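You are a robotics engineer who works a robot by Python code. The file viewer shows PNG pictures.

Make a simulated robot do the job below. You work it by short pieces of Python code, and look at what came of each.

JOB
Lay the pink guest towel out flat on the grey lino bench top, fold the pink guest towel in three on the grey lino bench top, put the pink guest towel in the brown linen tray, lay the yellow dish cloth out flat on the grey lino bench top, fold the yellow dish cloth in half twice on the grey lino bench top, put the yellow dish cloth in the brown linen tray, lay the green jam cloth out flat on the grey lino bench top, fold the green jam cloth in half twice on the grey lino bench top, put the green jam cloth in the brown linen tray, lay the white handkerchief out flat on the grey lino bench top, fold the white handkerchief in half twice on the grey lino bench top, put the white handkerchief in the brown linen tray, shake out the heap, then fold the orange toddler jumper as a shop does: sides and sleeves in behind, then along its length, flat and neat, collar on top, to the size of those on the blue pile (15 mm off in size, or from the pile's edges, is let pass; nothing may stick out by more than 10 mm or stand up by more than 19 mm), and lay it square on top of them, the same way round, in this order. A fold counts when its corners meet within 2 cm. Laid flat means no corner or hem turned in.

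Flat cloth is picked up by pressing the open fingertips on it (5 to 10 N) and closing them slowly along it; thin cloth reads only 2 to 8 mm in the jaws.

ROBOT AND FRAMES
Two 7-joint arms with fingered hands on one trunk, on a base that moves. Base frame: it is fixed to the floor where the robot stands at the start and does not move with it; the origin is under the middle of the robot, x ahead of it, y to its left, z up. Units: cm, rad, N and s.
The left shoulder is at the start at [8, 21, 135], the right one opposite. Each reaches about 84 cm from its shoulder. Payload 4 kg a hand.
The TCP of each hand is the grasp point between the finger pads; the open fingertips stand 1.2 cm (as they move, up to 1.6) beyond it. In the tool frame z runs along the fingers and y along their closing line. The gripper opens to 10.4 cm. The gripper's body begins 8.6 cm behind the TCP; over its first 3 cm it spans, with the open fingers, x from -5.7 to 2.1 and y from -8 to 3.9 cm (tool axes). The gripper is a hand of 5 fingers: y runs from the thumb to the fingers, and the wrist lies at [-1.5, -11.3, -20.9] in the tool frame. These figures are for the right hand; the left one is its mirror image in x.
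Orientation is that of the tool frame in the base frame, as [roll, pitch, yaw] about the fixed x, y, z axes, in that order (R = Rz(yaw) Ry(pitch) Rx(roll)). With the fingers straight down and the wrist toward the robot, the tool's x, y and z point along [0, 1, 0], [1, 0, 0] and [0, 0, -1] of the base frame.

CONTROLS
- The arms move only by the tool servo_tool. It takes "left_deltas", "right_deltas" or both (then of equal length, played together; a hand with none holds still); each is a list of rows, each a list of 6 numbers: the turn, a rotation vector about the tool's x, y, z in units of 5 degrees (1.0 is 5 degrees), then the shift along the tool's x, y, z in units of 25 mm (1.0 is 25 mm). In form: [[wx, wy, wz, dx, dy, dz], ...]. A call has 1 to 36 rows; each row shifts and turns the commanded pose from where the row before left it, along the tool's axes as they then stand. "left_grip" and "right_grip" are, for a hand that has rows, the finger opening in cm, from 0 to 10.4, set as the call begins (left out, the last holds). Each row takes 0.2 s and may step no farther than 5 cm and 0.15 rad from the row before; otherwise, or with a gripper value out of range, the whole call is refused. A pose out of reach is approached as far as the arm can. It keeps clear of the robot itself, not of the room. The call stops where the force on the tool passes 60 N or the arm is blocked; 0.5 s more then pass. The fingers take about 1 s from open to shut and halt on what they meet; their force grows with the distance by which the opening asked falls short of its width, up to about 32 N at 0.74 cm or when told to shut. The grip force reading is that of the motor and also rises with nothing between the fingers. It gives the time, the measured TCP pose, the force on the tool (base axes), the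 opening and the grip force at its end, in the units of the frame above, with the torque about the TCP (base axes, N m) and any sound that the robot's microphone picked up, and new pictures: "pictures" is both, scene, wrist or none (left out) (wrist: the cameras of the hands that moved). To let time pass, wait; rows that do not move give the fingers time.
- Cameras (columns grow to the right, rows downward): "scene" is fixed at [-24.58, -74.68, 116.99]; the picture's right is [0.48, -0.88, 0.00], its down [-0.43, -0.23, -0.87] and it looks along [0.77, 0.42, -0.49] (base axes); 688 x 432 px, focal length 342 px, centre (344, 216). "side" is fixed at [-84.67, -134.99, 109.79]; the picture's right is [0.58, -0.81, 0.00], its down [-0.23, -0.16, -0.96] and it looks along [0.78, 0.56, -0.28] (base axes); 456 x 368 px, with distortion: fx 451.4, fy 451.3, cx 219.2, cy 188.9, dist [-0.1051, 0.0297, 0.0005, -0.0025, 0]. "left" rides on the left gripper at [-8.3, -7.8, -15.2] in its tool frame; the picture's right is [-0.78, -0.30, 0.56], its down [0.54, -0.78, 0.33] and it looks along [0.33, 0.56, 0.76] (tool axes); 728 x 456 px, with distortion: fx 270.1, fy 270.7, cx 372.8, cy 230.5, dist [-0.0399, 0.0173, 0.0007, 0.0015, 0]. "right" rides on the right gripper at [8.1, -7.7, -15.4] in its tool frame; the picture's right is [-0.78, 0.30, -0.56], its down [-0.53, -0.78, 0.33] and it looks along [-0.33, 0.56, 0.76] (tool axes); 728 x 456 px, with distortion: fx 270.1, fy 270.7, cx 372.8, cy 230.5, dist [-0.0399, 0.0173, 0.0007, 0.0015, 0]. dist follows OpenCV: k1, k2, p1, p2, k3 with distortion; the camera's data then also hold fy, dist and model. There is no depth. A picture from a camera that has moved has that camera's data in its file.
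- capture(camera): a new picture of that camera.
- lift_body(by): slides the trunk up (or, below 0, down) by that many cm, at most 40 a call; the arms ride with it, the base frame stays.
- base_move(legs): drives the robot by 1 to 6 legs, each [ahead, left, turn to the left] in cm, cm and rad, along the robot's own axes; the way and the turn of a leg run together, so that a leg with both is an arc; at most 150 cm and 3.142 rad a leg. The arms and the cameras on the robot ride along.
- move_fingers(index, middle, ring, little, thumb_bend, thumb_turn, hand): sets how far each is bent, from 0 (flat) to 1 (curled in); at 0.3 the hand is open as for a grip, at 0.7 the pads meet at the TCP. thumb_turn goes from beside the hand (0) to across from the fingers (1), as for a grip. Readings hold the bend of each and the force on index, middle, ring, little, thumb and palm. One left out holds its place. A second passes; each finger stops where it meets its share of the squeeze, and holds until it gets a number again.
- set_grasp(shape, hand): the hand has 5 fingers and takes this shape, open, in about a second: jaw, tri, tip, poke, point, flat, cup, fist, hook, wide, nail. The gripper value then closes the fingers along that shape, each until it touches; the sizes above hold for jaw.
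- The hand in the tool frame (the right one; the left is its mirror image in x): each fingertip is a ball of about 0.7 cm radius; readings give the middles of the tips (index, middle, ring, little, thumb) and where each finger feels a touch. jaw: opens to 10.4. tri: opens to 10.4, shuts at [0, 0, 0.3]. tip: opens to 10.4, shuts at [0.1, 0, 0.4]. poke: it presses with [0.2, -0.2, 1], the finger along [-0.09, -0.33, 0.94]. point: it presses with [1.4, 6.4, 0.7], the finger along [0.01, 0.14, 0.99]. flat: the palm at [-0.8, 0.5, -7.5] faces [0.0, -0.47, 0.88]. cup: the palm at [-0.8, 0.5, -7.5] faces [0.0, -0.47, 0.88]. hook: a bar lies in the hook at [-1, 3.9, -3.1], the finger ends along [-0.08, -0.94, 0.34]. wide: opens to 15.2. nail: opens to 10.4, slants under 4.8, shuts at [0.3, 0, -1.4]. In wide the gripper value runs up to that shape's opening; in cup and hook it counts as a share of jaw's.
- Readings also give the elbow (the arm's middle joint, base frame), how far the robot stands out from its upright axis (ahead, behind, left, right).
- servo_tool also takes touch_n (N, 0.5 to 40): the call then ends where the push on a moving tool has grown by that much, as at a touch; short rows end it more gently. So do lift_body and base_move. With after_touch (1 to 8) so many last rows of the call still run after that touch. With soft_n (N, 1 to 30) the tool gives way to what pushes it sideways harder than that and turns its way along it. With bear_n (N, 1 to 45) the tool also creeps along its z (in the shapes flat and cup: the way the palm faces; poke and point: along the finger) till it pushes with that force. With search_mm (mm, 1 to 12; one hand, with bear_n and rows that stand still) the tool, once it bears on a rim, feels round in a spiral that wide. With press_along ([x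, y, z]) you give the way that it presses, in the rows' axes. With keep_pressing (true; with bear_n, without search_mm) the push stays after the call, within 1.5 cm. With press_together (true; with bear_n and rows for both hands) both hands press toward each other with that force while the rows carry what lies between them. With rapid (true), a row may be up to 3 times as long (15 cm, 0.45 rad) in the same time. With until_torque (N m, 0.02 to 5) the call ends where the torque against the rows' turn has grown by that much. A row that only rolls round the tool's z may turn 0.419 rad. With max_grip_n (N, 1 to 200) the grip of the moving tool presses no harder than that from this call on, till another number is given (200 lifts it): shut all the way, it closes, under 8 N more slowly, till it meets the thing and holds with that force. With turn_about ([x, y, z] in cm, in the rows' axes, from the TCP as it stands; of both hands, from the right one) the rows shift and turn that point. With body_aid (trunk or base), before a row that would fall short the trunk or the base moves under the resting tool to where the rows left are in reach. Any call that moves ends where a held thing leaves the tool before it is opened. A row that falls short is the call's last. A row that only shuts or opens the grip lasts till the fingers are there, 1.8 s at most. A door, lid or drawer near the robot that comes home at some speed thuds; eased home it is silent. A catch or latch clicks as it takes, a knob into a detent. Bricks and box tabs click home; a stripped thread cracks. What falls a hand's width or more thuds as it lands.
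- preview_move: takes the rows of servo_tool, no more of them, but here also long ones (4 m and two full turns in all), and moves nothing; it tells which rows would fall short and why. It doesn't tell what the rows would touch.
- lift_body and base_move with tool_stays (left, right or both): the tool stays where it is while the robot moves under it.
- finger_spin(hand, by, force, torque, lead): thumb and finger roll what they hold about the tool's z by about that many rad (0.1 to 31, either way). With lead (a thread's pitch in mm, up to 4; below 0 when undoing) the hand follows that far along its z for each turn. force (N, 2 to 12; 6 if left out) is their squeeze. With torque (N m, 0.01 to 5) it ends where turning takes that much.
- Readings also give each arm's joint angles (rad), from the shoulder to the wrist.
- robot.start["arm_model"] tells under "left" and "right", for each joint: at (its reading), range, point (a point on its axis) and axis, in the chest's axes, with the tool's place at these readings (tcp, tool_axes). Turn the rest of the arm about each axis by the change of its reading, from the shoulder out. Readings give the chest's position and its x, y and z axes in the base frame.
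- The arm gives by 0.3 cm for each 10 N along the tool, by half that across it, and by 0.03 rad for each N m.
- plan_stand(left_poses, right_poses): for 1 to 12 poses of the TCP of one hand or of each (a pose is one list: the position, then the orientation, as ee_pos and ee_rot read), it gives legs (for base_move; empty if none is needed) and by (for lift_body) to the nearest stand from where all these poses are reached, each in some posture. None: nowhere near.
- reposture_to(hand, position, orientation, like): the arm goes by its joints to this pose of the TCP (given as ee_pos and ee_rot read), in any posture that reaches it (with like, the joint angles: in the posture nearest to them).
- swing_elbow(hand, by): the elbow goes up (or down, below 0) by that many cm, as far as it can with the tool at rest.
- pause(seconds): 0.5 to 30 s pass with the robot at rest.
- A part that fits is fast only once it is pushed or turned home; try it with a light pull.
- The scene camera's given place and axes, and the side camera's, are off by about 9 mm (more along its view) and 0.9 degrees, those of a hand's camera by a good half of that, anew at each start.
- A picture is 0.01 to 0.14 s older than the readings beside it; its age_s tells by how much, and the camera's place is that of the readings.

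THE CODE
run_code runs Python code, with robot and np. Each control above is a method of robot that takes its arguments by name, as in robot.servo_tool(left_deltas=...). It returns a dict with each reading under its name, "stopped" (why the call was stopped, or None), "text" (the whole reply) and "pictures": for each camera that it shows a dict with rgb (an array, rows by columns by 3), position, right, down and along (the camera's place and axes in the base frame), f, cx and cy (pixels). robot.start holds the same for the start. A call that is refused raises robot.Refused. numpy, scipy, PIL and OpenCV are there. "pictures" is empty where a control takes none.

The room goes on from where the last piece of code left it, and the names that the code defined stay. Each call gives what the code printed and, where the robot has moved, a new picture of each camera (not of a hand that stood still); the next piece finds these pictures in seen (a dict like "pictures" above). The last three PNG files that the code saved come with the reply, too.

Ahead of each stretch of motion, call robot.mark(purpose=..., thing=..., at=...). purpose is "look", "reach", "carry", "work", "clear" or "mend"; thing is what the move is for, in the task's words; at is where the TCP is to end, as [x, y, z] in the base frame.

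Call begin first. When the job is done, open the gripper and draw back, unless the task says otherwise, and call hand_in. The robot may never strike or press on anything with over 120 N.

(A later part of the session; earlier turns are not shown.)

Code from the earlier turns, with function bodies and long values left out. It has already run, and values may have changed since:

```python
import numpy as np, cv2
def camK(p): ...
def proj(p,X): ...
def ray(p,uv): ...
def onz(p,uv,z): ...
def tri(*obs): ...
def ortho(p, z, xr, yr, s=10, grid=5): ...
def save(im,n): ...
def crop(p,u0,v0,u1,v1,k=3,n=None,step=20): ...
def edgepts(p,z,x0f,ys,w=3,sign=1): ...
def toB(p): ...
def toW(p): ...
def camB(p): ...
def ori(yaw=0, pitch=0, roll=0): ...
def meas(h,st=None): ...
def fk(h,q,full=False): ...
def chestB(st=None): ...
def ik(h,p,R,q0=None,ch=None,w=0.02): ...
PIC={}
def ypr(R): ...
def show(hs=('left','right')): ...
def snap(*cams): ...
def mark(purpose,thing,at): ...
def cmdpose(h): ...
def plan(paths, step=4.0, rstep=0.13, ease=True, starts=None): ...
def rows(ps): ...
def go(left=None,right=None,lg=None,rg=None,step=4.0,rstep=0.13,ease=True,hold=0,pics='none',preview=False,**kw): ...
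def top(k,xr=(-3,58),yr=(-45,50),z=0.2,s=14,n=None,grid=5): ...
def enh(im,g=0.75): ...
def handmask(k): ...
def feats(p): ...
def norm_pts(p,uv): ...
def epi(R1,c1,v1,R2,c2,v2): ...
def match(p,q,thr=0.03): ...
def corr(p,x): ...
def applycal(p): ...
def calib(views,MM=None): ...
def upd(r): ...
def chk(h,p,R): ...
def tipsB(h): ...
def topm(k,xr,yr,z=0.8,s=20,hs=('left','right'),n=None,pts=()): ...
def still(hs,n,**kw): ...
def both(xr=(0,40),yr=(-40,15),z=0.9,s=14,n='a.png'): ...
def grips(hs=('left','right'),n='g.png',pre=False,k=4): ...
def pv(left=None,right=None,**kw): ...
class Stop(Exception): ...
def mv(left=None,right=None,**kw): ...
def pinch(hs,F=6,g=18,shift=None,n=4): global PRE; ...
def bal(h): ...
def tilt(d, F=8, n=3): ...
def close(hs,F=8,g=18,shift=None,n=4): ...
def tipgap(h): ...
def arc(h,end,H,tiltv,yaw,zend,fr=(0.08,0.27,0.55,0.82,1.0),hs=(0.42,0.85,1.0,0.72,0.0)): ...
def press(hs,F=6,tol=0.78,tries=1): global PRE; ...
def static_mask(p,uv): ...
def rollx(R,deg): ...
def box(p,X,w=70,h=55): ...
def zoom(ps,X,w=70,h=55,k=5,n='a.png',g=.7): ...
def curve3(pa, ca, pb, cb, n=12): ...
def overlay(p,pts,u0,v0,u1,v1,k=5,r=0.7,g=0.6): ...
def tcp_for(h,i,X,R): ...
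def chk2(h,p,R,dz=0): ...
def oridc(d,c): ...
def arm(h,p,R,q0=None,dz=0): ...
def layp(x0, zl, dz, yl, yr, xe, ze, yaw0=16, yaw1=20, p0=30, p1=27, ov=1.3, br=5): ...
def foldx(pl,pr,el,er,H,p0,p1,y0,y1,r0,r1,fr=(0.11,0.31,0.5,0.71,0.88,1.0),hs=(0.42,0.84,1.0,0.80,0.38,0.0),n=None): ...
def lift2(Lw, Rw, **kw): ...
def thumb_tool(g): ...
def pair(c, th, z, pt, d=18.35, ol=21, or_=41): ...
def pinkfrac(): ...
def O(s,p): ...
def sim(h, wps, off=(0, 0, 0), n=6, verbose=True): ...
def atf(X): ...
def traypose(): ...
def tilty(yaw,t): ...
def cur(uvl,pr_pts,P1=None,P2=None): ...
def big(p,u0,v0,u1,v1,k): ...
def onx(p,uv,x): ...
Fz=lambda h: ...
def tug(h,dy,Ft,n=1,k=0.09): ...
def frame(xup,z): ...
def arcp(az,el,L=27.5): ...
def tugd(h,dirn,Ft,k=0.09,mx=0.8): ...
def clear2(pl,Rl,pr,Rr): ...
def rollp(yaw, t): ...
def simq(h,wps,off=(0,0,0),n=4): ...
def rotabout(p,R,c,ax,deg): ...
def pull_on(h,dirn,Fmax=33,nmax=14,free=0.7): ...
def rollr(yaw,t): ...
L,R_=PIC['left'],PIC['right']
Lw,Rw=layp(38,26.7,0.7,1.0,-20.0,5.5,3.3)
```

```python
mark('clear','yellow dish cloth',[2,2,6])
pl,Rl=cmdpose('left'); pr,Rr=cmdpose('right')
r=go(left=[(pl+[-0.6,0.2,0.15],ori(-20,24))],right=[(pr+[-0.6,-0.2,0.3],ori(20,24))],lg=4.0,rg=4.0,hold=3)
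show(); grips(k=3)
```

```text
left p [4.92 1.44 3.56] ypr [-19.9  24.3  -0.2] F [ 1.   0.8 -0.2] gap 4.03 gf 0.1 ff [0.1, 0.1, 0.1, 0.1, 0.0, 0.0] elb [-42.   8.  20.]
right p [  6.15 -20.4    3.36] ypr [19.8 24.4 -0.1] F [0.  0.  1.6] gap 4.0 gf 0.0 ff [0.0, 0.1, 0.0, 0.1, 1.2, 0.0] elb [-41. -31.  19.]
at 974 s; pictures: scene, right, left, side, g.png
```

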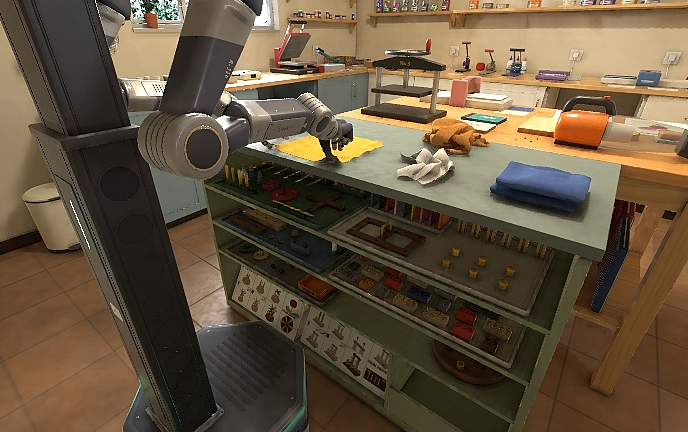

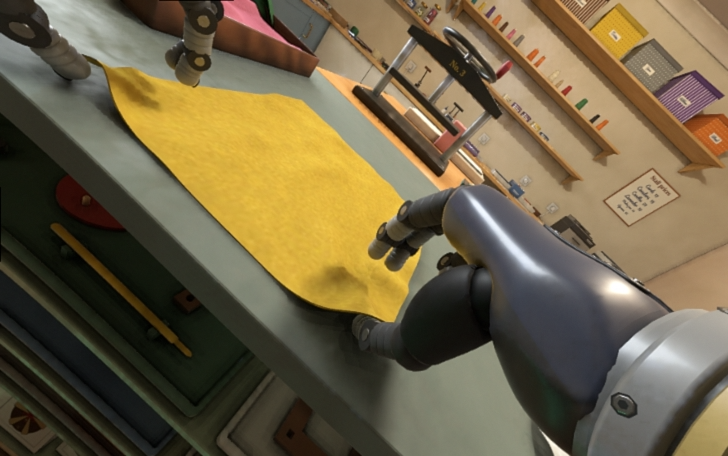

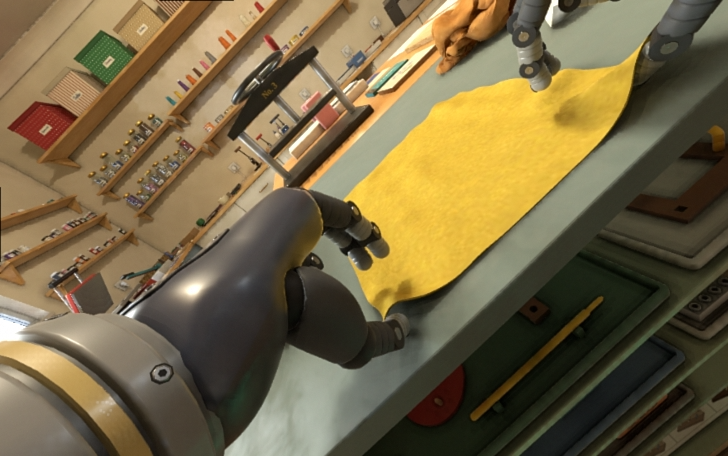

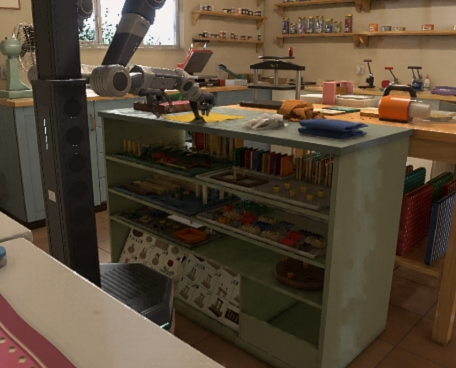

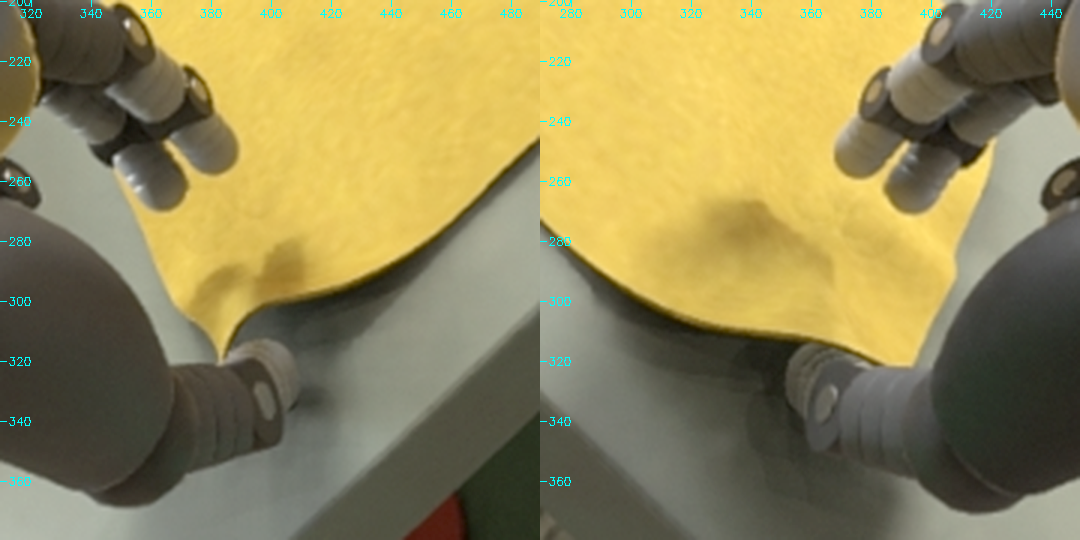

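```python
pl,Rl=cmdpose('left'); pr,Rr=cmdpose('right')
Lw=[(pl+[-2.6,0.5,0.3],ori(-20,24)),([2.8,2.4,6.0],ori(-30,12)),([4.5,1.8,7.0],ori(-40,2))]
Rw=[(pr+[-3.4,-0.6,0.45],ori(20,24)),([2.8,-21.6,6.0],ori(30,12)),([4.5,-21.2,7.0],ori(40,2))]
print(simq('left',Lw),simq('right',Rw))
mv(left=Lw,right=Rw,step=1.8)
upd(robot.pause(seconds=1.0))
show(); snap('scene','left','right'); both((-2,36),(-28,10),z=0.8,s=18)
```

```text
(0.0, np.float64(0.46), array([-31.,  12.,  15.]), array([ 0.23, -0.1 , -0.3 ,  2.04,  0.36, -1.38, -0.61])) (0.0, np.float64(0.46), array([-31., -30.,  15.]), array([-0.23, -0.11,  0.25,  2.04,  0.46, -1.4 , -0.66]))
left p [4.63 1.8  6.84] ypr [-39.8   2.    0.1] F [-0.2 -0.1 -0.3] gap 4.05 gf 0.1 ff [0.1, 0.0, 0.0, 0.1, 0.0, 0.1] elb [-31.  12.  15.]
right p [  4.45 -21.17   7.06] ypr [40.1  2.   0.2] F [-0.3  0.8 -0.5] gap 3.9 gf 0.1 ff [0.1, 0.1, 0.1, 0.0, 0.0, 0.1] elb [-31. -30.  15.]
at 977 s; pictures: scene, right, left, side, a.png
```

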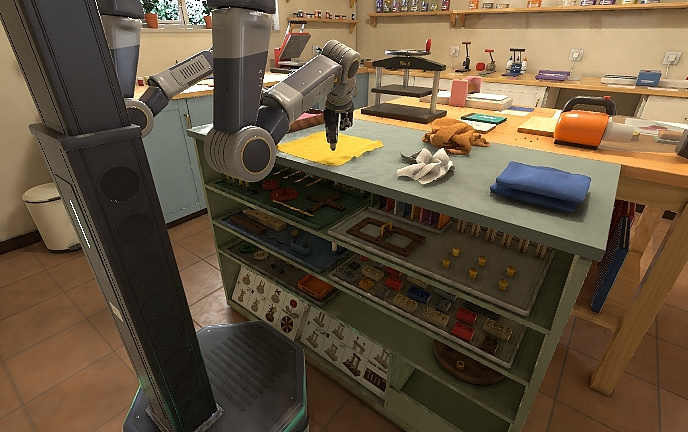

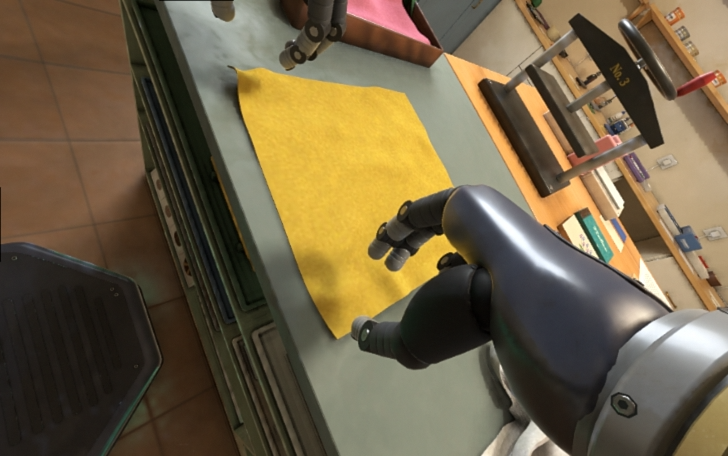

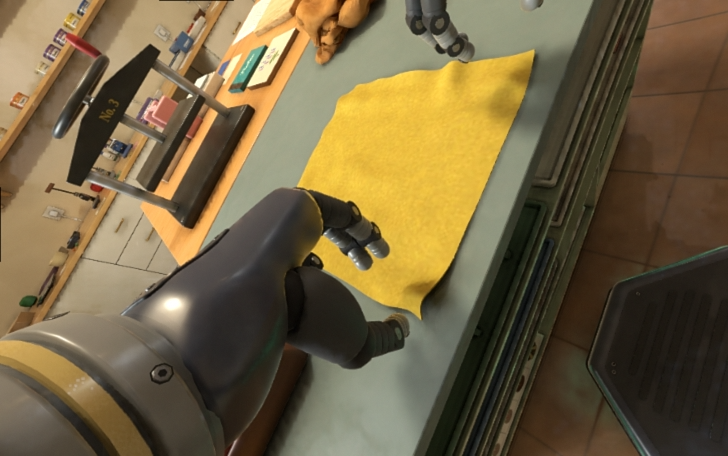

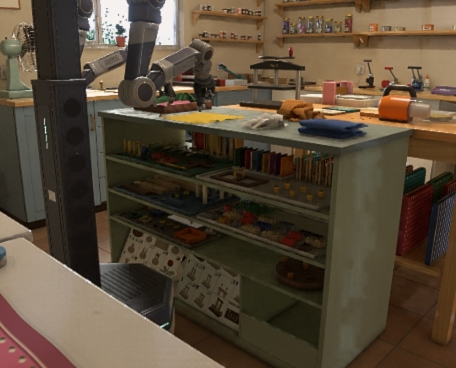

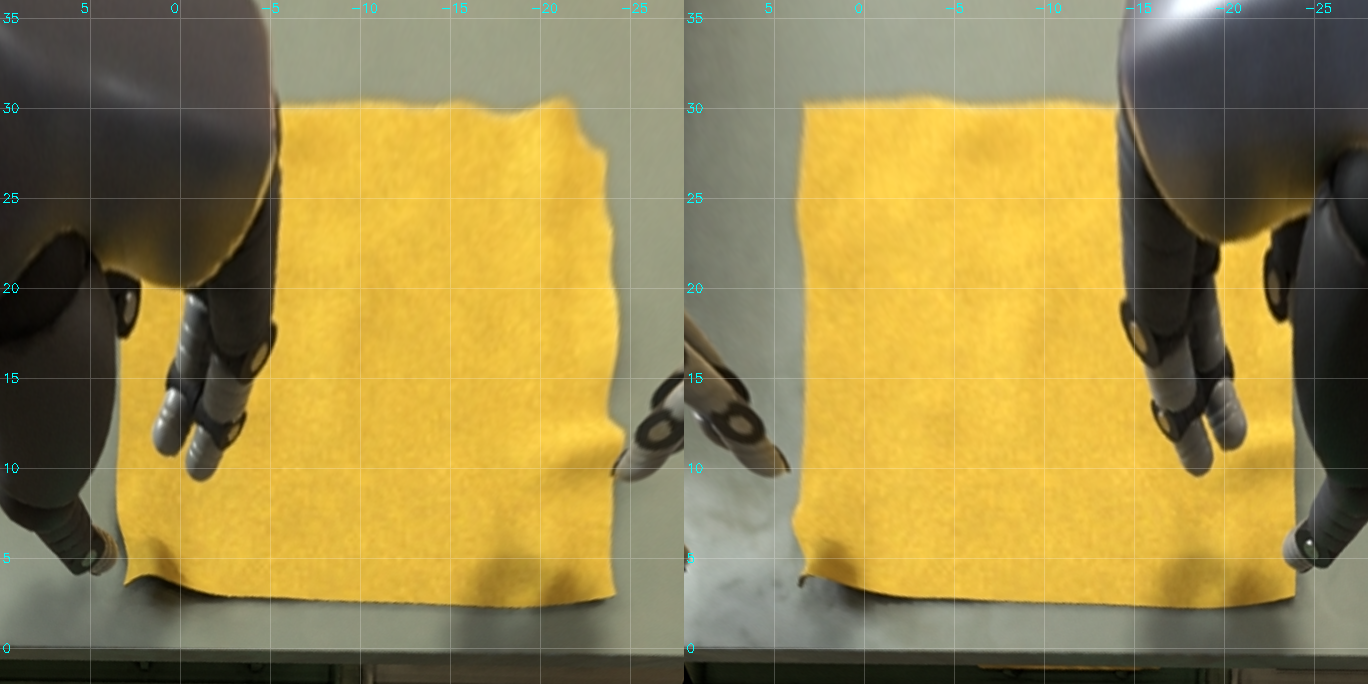

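```python
L=PIC['left']
a=enh(crop(L,315,60,395,130,8,step=10),0.9); b=enh(crop(PIC['scene'],345,125,395,160,16,step=10),1.0)
save(np.hstack([a,b]),'a.png')
print(proj(PIC['scene'],np.array([[30,-23.8,0.8],[30.5,-21.5,0.8],[27.5,-23.5,0.8]])), proj(PIC['side'],np.array([[30,-23.8,0.8]])))
save(np.hstack([enh(crop(PIC['side'],205,105,255,135,14,step=10),0.8),enh(crop(PIC['right'],210,45,280,105,7,step=10),0.8)]),'b.png')
```

```text
[[389.39307362 139.63662506]
 [384.04690501 138.05952625]
 [384.52476662 141.27182674]] [[248.2815114  113.12072158]]
at 977 s; pictures: a.png, b.png
```

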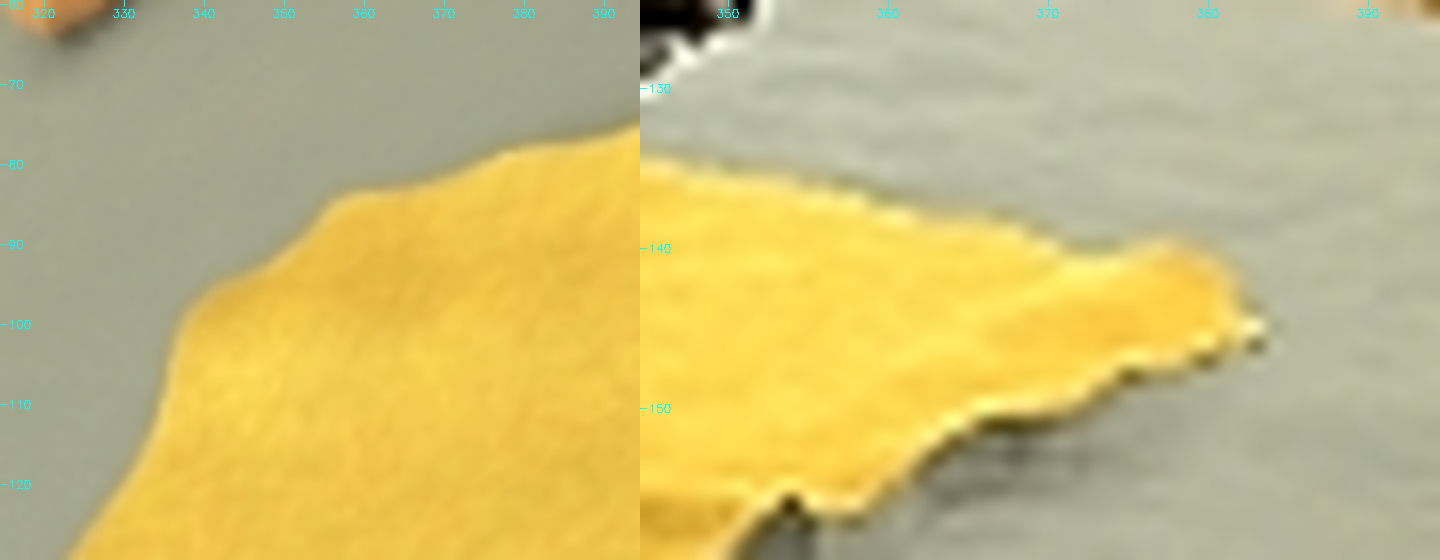

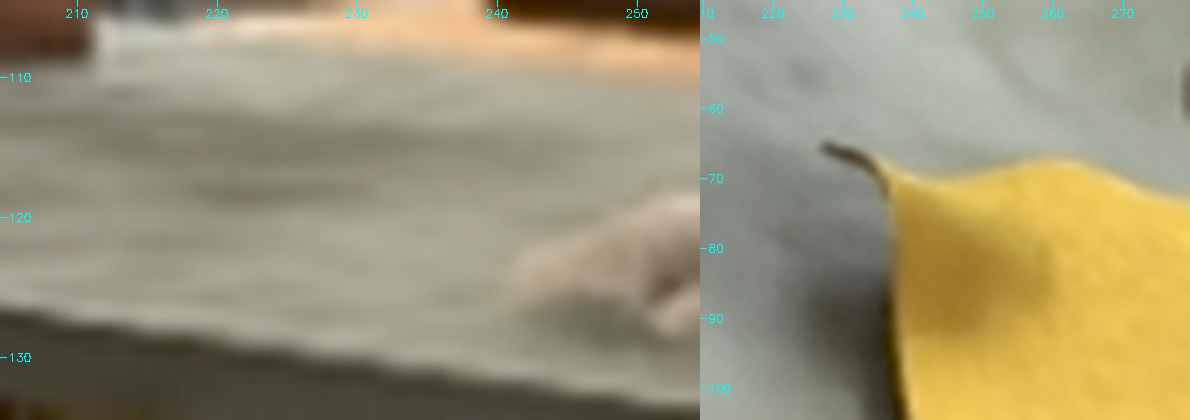

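```python
Rw=[([14,-20.5,8],ori(8,2)),([23.0,-18.9,5.8],ori(-28,0))]
pl,Rl=meas('left')
print(simq('right',Rw+[([23.5,-19.1,2.3],ori(-28,0)),([22.5,-18.6,7],ori(-28,35))]))
for p,R in Rw+[([22.5,-18.6,7],ori(-28,35))]: print(clear2(pl,Rl,p,R))
mark('mend','yellow dish cloth',Rw[-1][0])
mv(right=Rw,rg=3.5)
show(['right']); snap('scene','left','right'); 
save(np.hstack([top('right',(15,36),(-29,-8),z=0.8,s=32,grid=1),top('left',(15,36),(-29,-8),z=0.8,s=32,grid=1)]),'a.png')
```

```text
(0.0, np.float64(0.56), array([-22., -27.,  15.]), array([-0.57,  0.23, -0.02,  1.37, -1.2 , -1.11,  1.38]))
(np.float64(10.689825032335314), 5, 9)
(np.float64(11.260911559491174), 5, 9)
(np.float64(2.674064751116644), 2, 9)
right p [ 23.02 -19.12   5.72] ypr [-28.   -0.1  -0. ] F [-0.4 -0.2  0.3] gap 3.51 gf 0.1 ff [0.1, 0.0, 0.1, 0.1, 0.1, 0.1] elb [-15. -23.  17.]
at 980 s; pictures: scene, right, side, a.png
```

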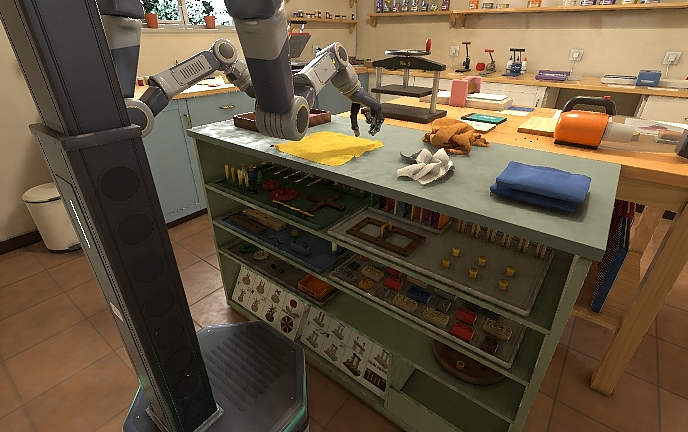

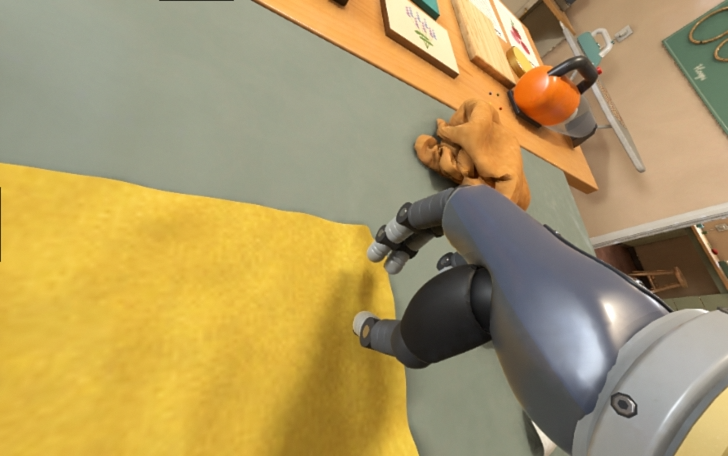

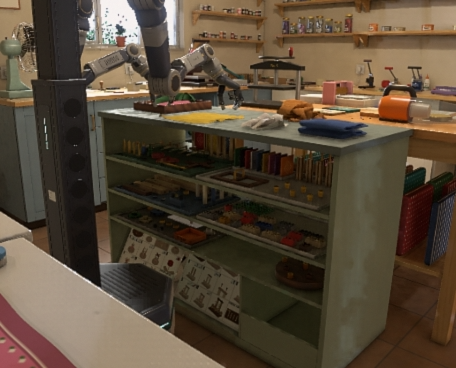

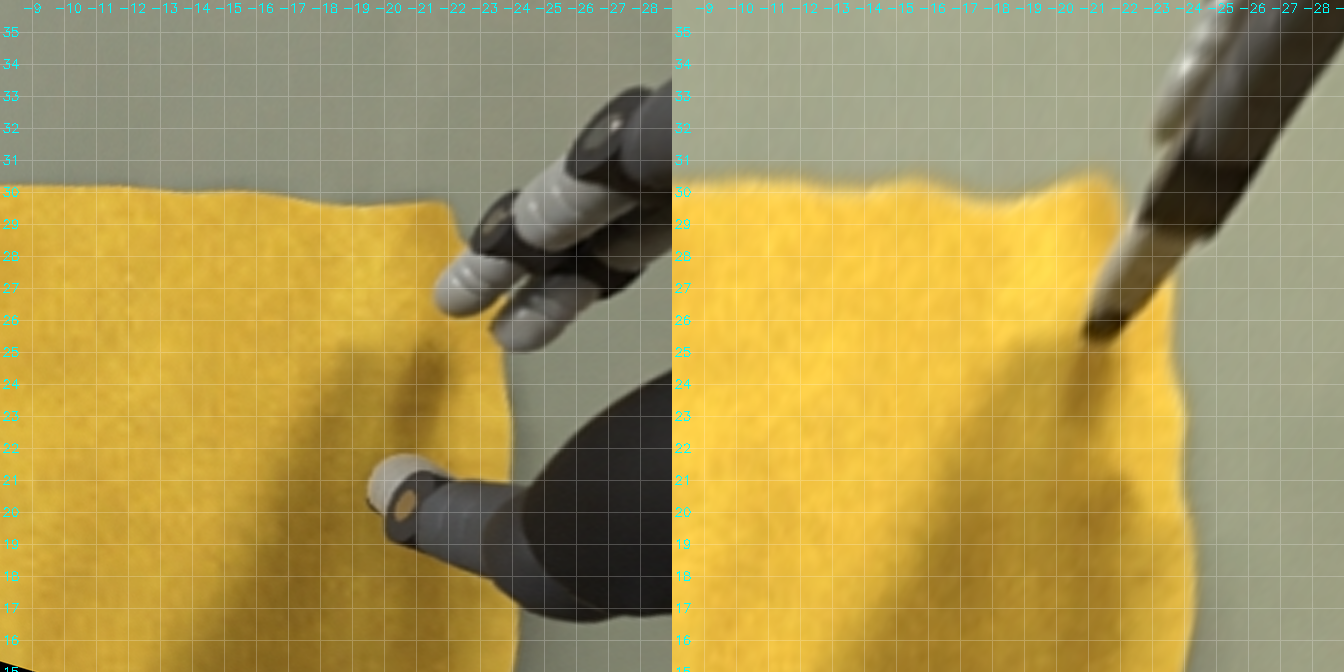

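```python
P=np.array([23.2,-19.1,2.55])
mv(right=[(P,ori(-28,0))],step=2)
press(['right'],6); close(['right'],7,11)
p0,R0c=cmdpose('right'); PP=meas('right')[0].copy()
mv(right=[(PP+[-0.2,0.1,2.0],ori(-28,10)),(PP+[-0.8,0.5,4.2],ori(-28,30))],step=1.5,hold=2)
show(['right']); print(tipgap('right')); snap('scene','left','right')
save(np.hstack([enh(crop(PIC['right'],270,190,450,370,4),0.8),enh(crop(PIC['left'],290,20,410,140,6),0.8),enh(crop(PIC['scene'],340,105,400,165,12),0.8)]),'a.png')
```

```text
bal {'right': (5.9, -0.11, 0.08)}
right pressed [ 23.09 -18.95   2.21] [-28.0, 0.0, 0.1]
right mid ([2.1, 1.93], (8.7, -1.45, 0.4)) dt 1.3 now [ 23.3  -18.91   2.23] tipgap [1.36, 1.3] gap 0.0 F [0.3, 1.2, 7.6]
right p [ 22.4  -18.41   6.29] ypr [-28.   30.1  -0.3] F [-0.1  0.2 -0.1] gap 0.0 gf 11.1 ff [0.0, 0.0, 0.1, 0.1, 0.1, 0.0] elb [-21. -27.  15.]
[1.32, 1.3]
at 986 s; pictures: scene, right, side
```

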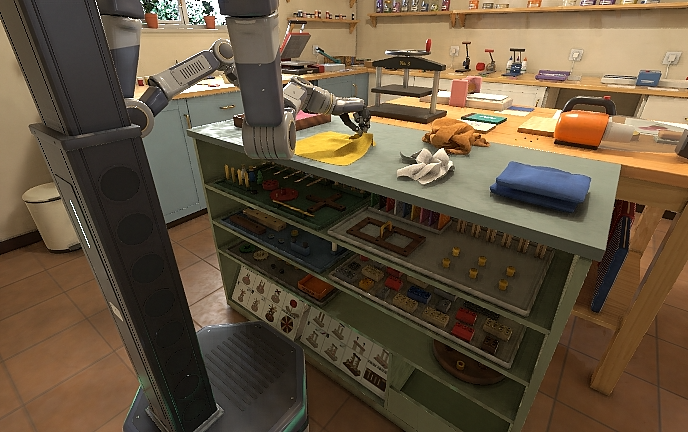

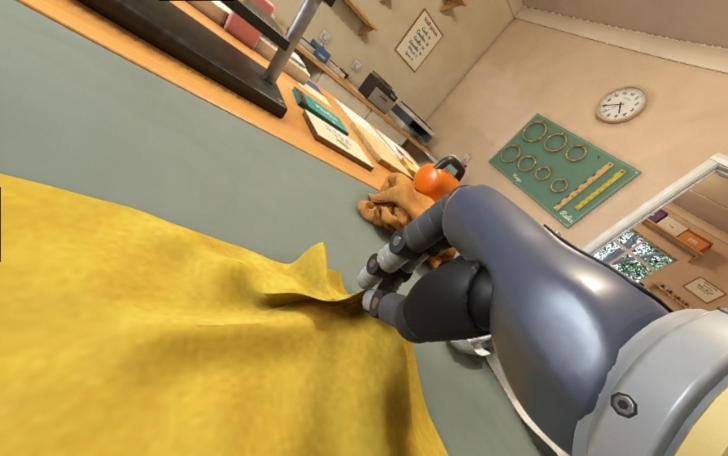

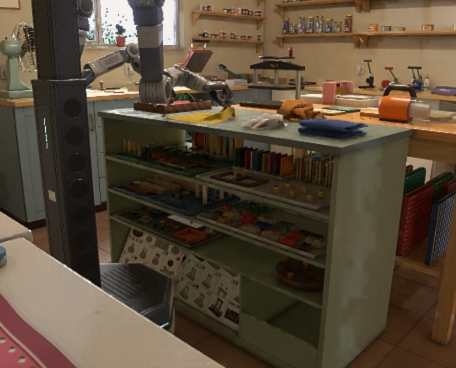

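```python
save(np.hstack([enh(crop(PIC['right'],250,200,430,380,4),0.8),enh(crop(PIC['left'],290,20,410,140,6),0.8)]),'a1.png')
save(np.hstack([enh(crop(PIC['scene'],340,105,400,165,12,step=10),0.8),enh(crop(PIC['side'],200,85,260,145,12,step=10),0.8)]),'b1.png')
```

```text
at 986 s; pictures: a1.png, b1.png
```

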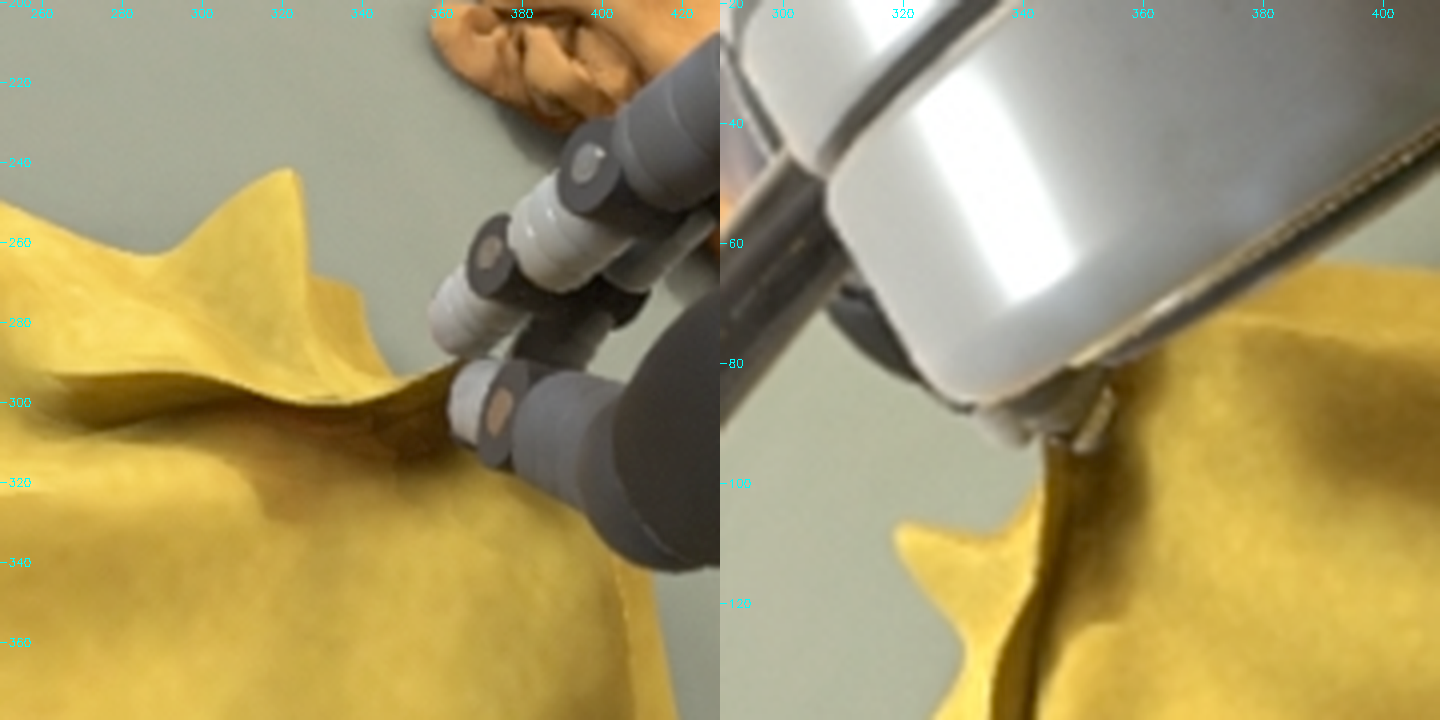

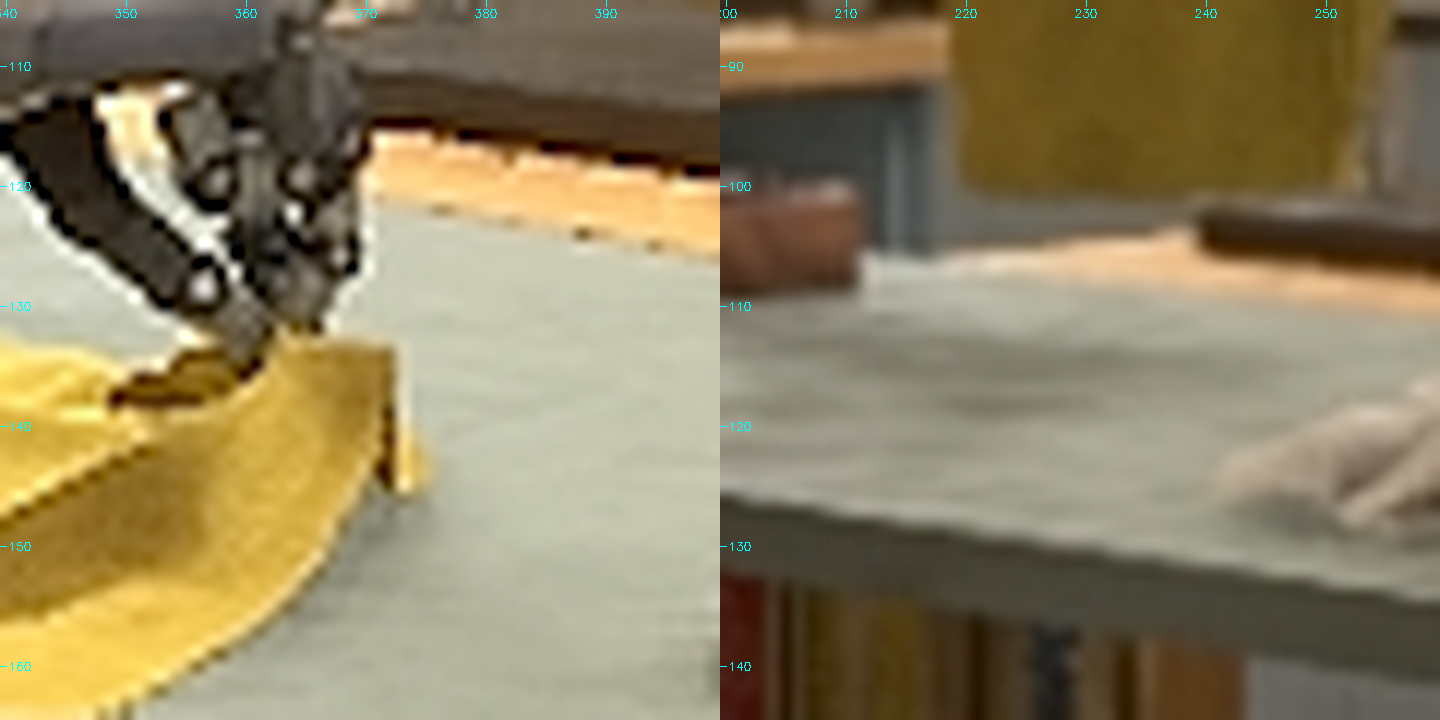

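```python
L,R_=PIC['left'],PIC['right']
print(tri((L,(319,108)),(R_,(322,242))))
for uv in [(339,272),(327,268),(347,292),(288,263)]: print(uv,onz(R_,uv,0.8).round(1),onz(R_,uv,2).round(1))
save(np.hstack([enh(crop(PIC['right'],300,230,370,310,10,step=10),1.3),top('right',(12,36),(-29,-8),z=0.8,s=32,grid=1)[:768].repeat(1,0)[:768].copy().__array__().astype('uint8').reshape(768,-1,3)[:768].take(range(768),0).copy().repeat(1,0).tolist() and np.vstack([top('right',(12,36),(-29,-8),z=0.8,s=32,grid=1),np.zeros((32,672,3),'uint8')])]),'a1.png')
```

```text
(array([ 27.24950174, -16.20702876,   4.71414514]), [0.03, 0.03])
(339, 272) [ 28.3 -21.3   0.8] [ 27.1 -20.    2. ]
(327, 268) [ 28.6 -20.    0.8] [ 27.4 -18.7   2. ]
(347, 292) [ 26.  -21.4   0.8] [ 25. -20.   2.]
(288, 263) [ 28.3 -15.8   0.8] [ 27.2 -14.9   2. ]
at 986 s; pictures: a1.png
```

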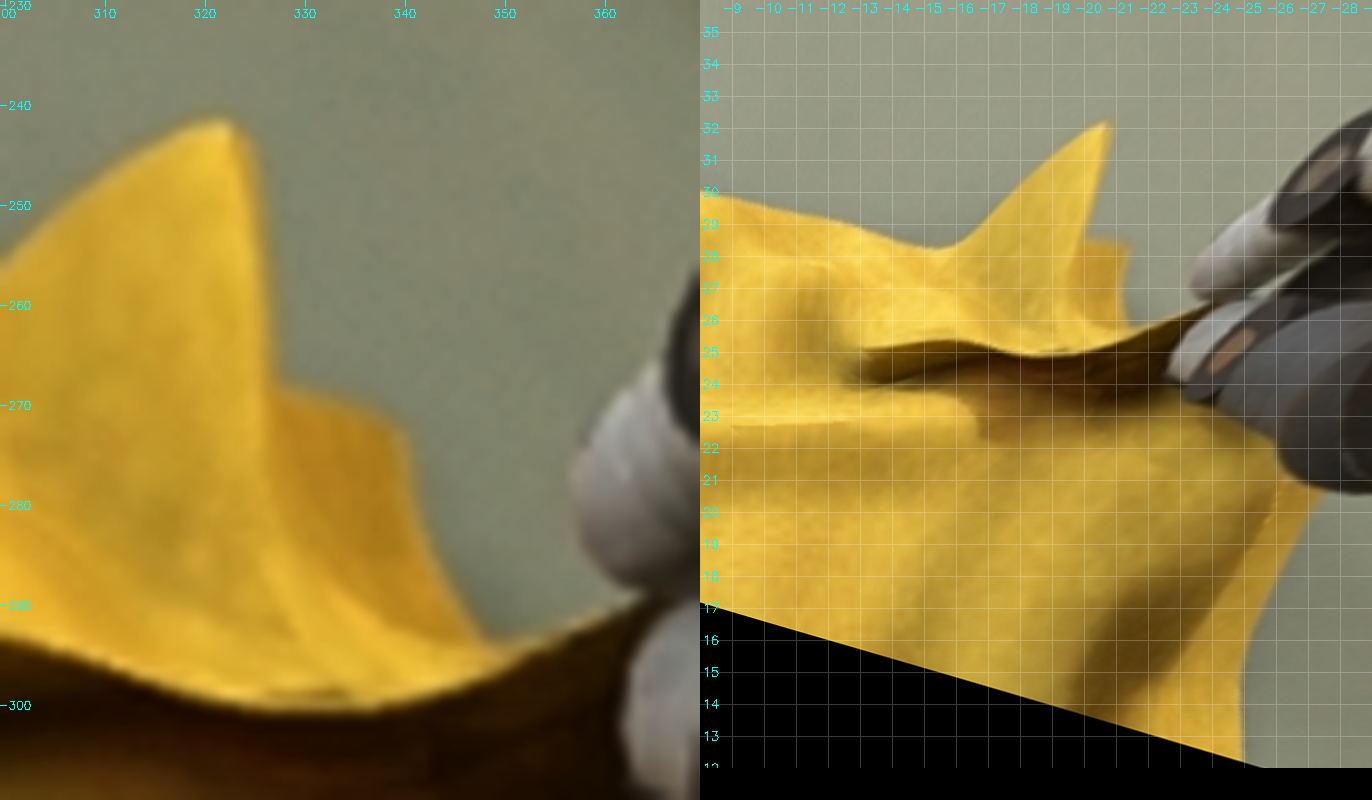

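```python
mv(right=[(PP+[0.1,-0.1,2.2],ori(-28,16)),(PP+[0.3,-0.2,0.55],ori(-28,0))],step=1.2,hold=1)
show(['right']); snap('scene','right','left')
save(np.hstack([enh(crop(PIC['right'],250,180,450,380,4),0.8),enh(crop(PIC['scene'],340,105,390,155,16,step=10),0.8)]),'a1.png')
```

```text
right p [ 23.6  -19.16   2.71] ypr [-27.9  -0.3   0. ] F [-0.3  0.2 -0.2] gap 0.0 gf 11.6 ff [0.0, 0.0, 0.1, 0.1, 0.1, 0.0] elb [-15. -24.  17.]
at 988 s; pictures: scene, right, side, a1.png
```

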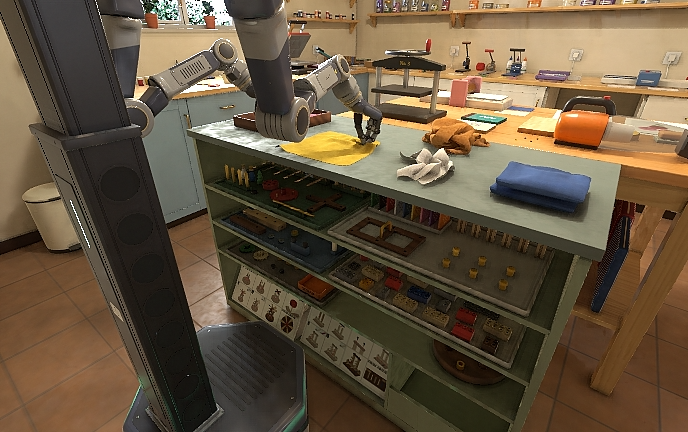

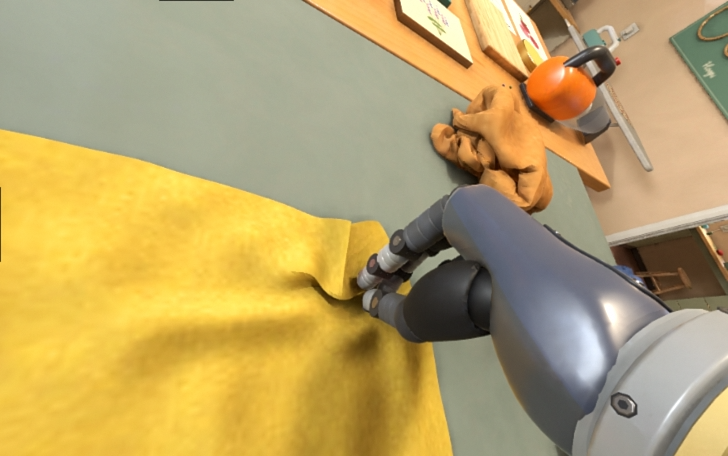

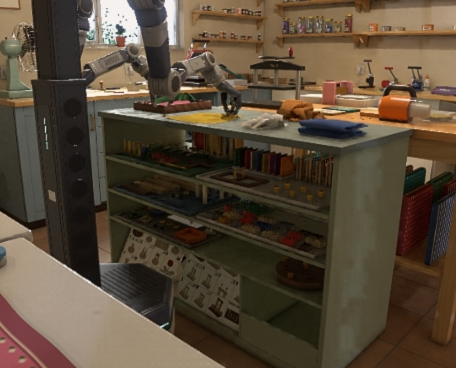

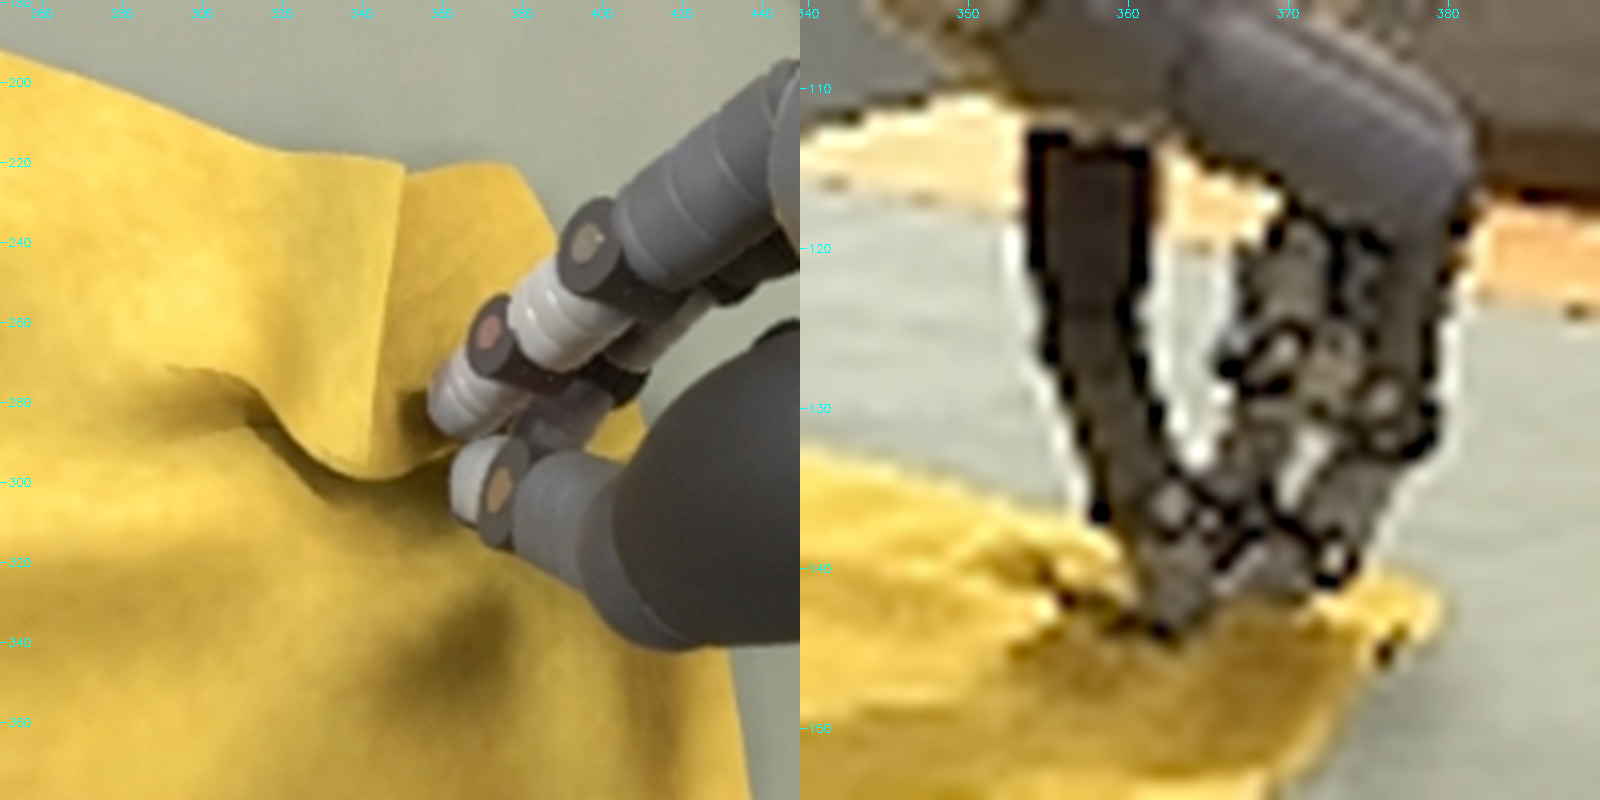

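```python
still(['right'],3,bear_n=2.5)
r=upd(robot.servo_tool(right_deltas=[[0.]*6]*4,right_grip=3.8,bear_n=2.5)); print(r['stopped']); show(['right'])
p,Rm=meas('right')
lift2(None,[(p+[0,0,1.5],ori(-28,0)),(p+[-2.5,0,5.0],ori(-24,0))],step=2)
snap('scene','left','right')
save(np.hstack([top('right',(15,36),(-29,-8),z=0.8,s=32,grid=1),enh(crop(PIC['scene'],350,120,392,162,16,step=10),0.9)]),'a1.png')
```

```text
None
right p [ 23.59 -19.03   2.31] ypr [-27.9   0.1   0. ] F [-0.1 -0.1  1.6] gap 3.82 gf 0.0 ff [0.1, 0.0, 0.0, 0.0, 0.1, 0.0] elb [-15. -24.  17.]
at 992 s; pictures: scene, right, side, a1.png
```

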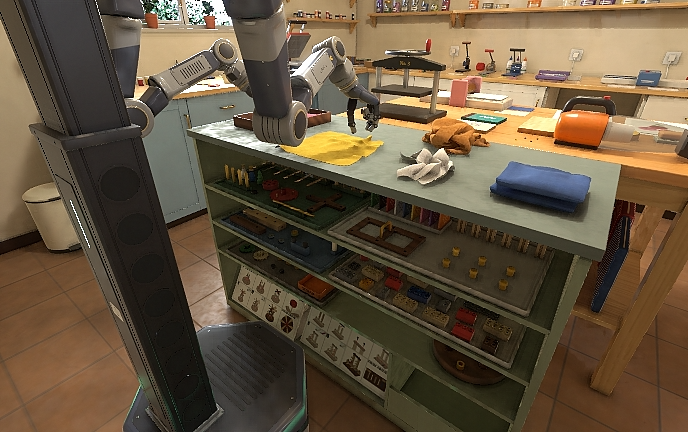

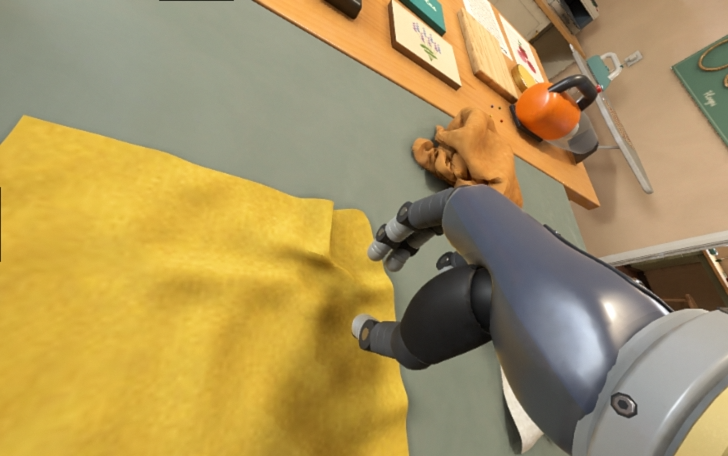

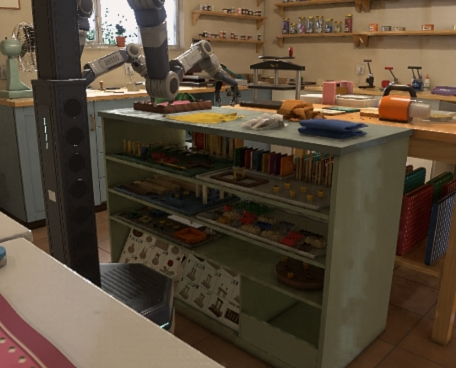

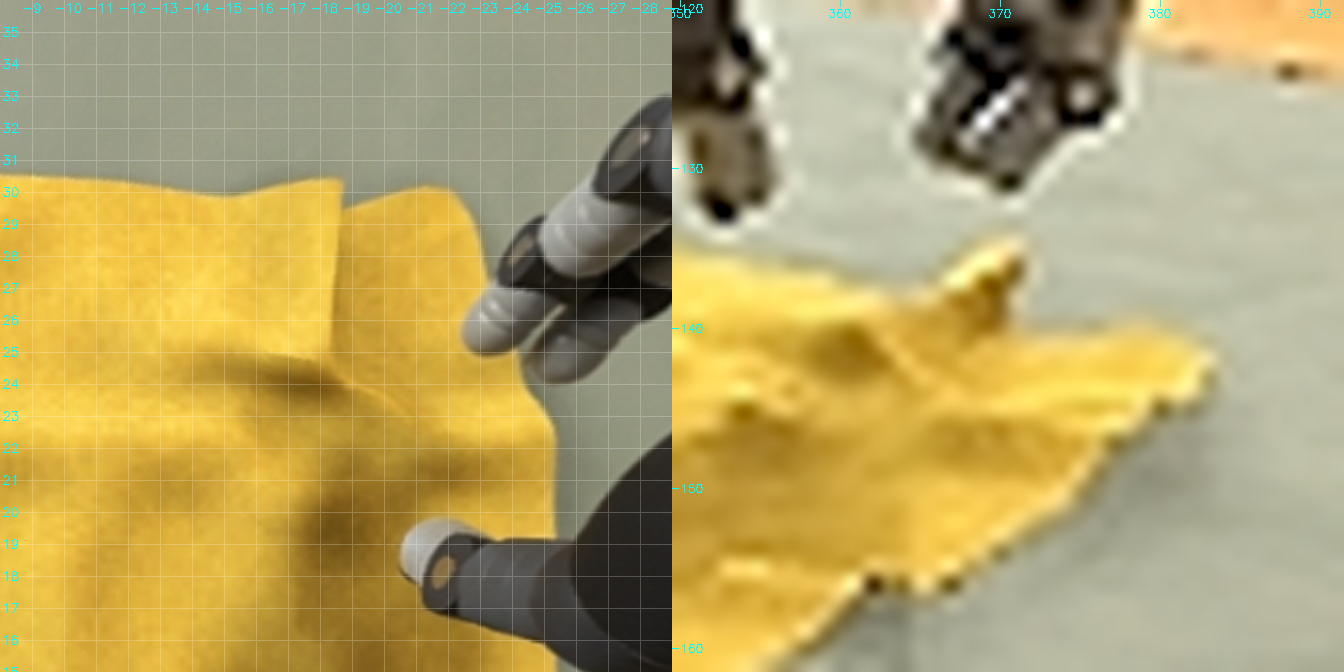

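```python
save(np.hstack([enh(crop(PIC['right'],315,185,395,265,9,step=10),1.2),enh(crop(PIC['left'],310,60,390,140,9,step=10),1.0)]),'a1.png')
both((-2,36),(-28,10),z=0.8,s=18,n='b1.png')
```

```text
at 992 s; pictures: a1.png, b1.png
```

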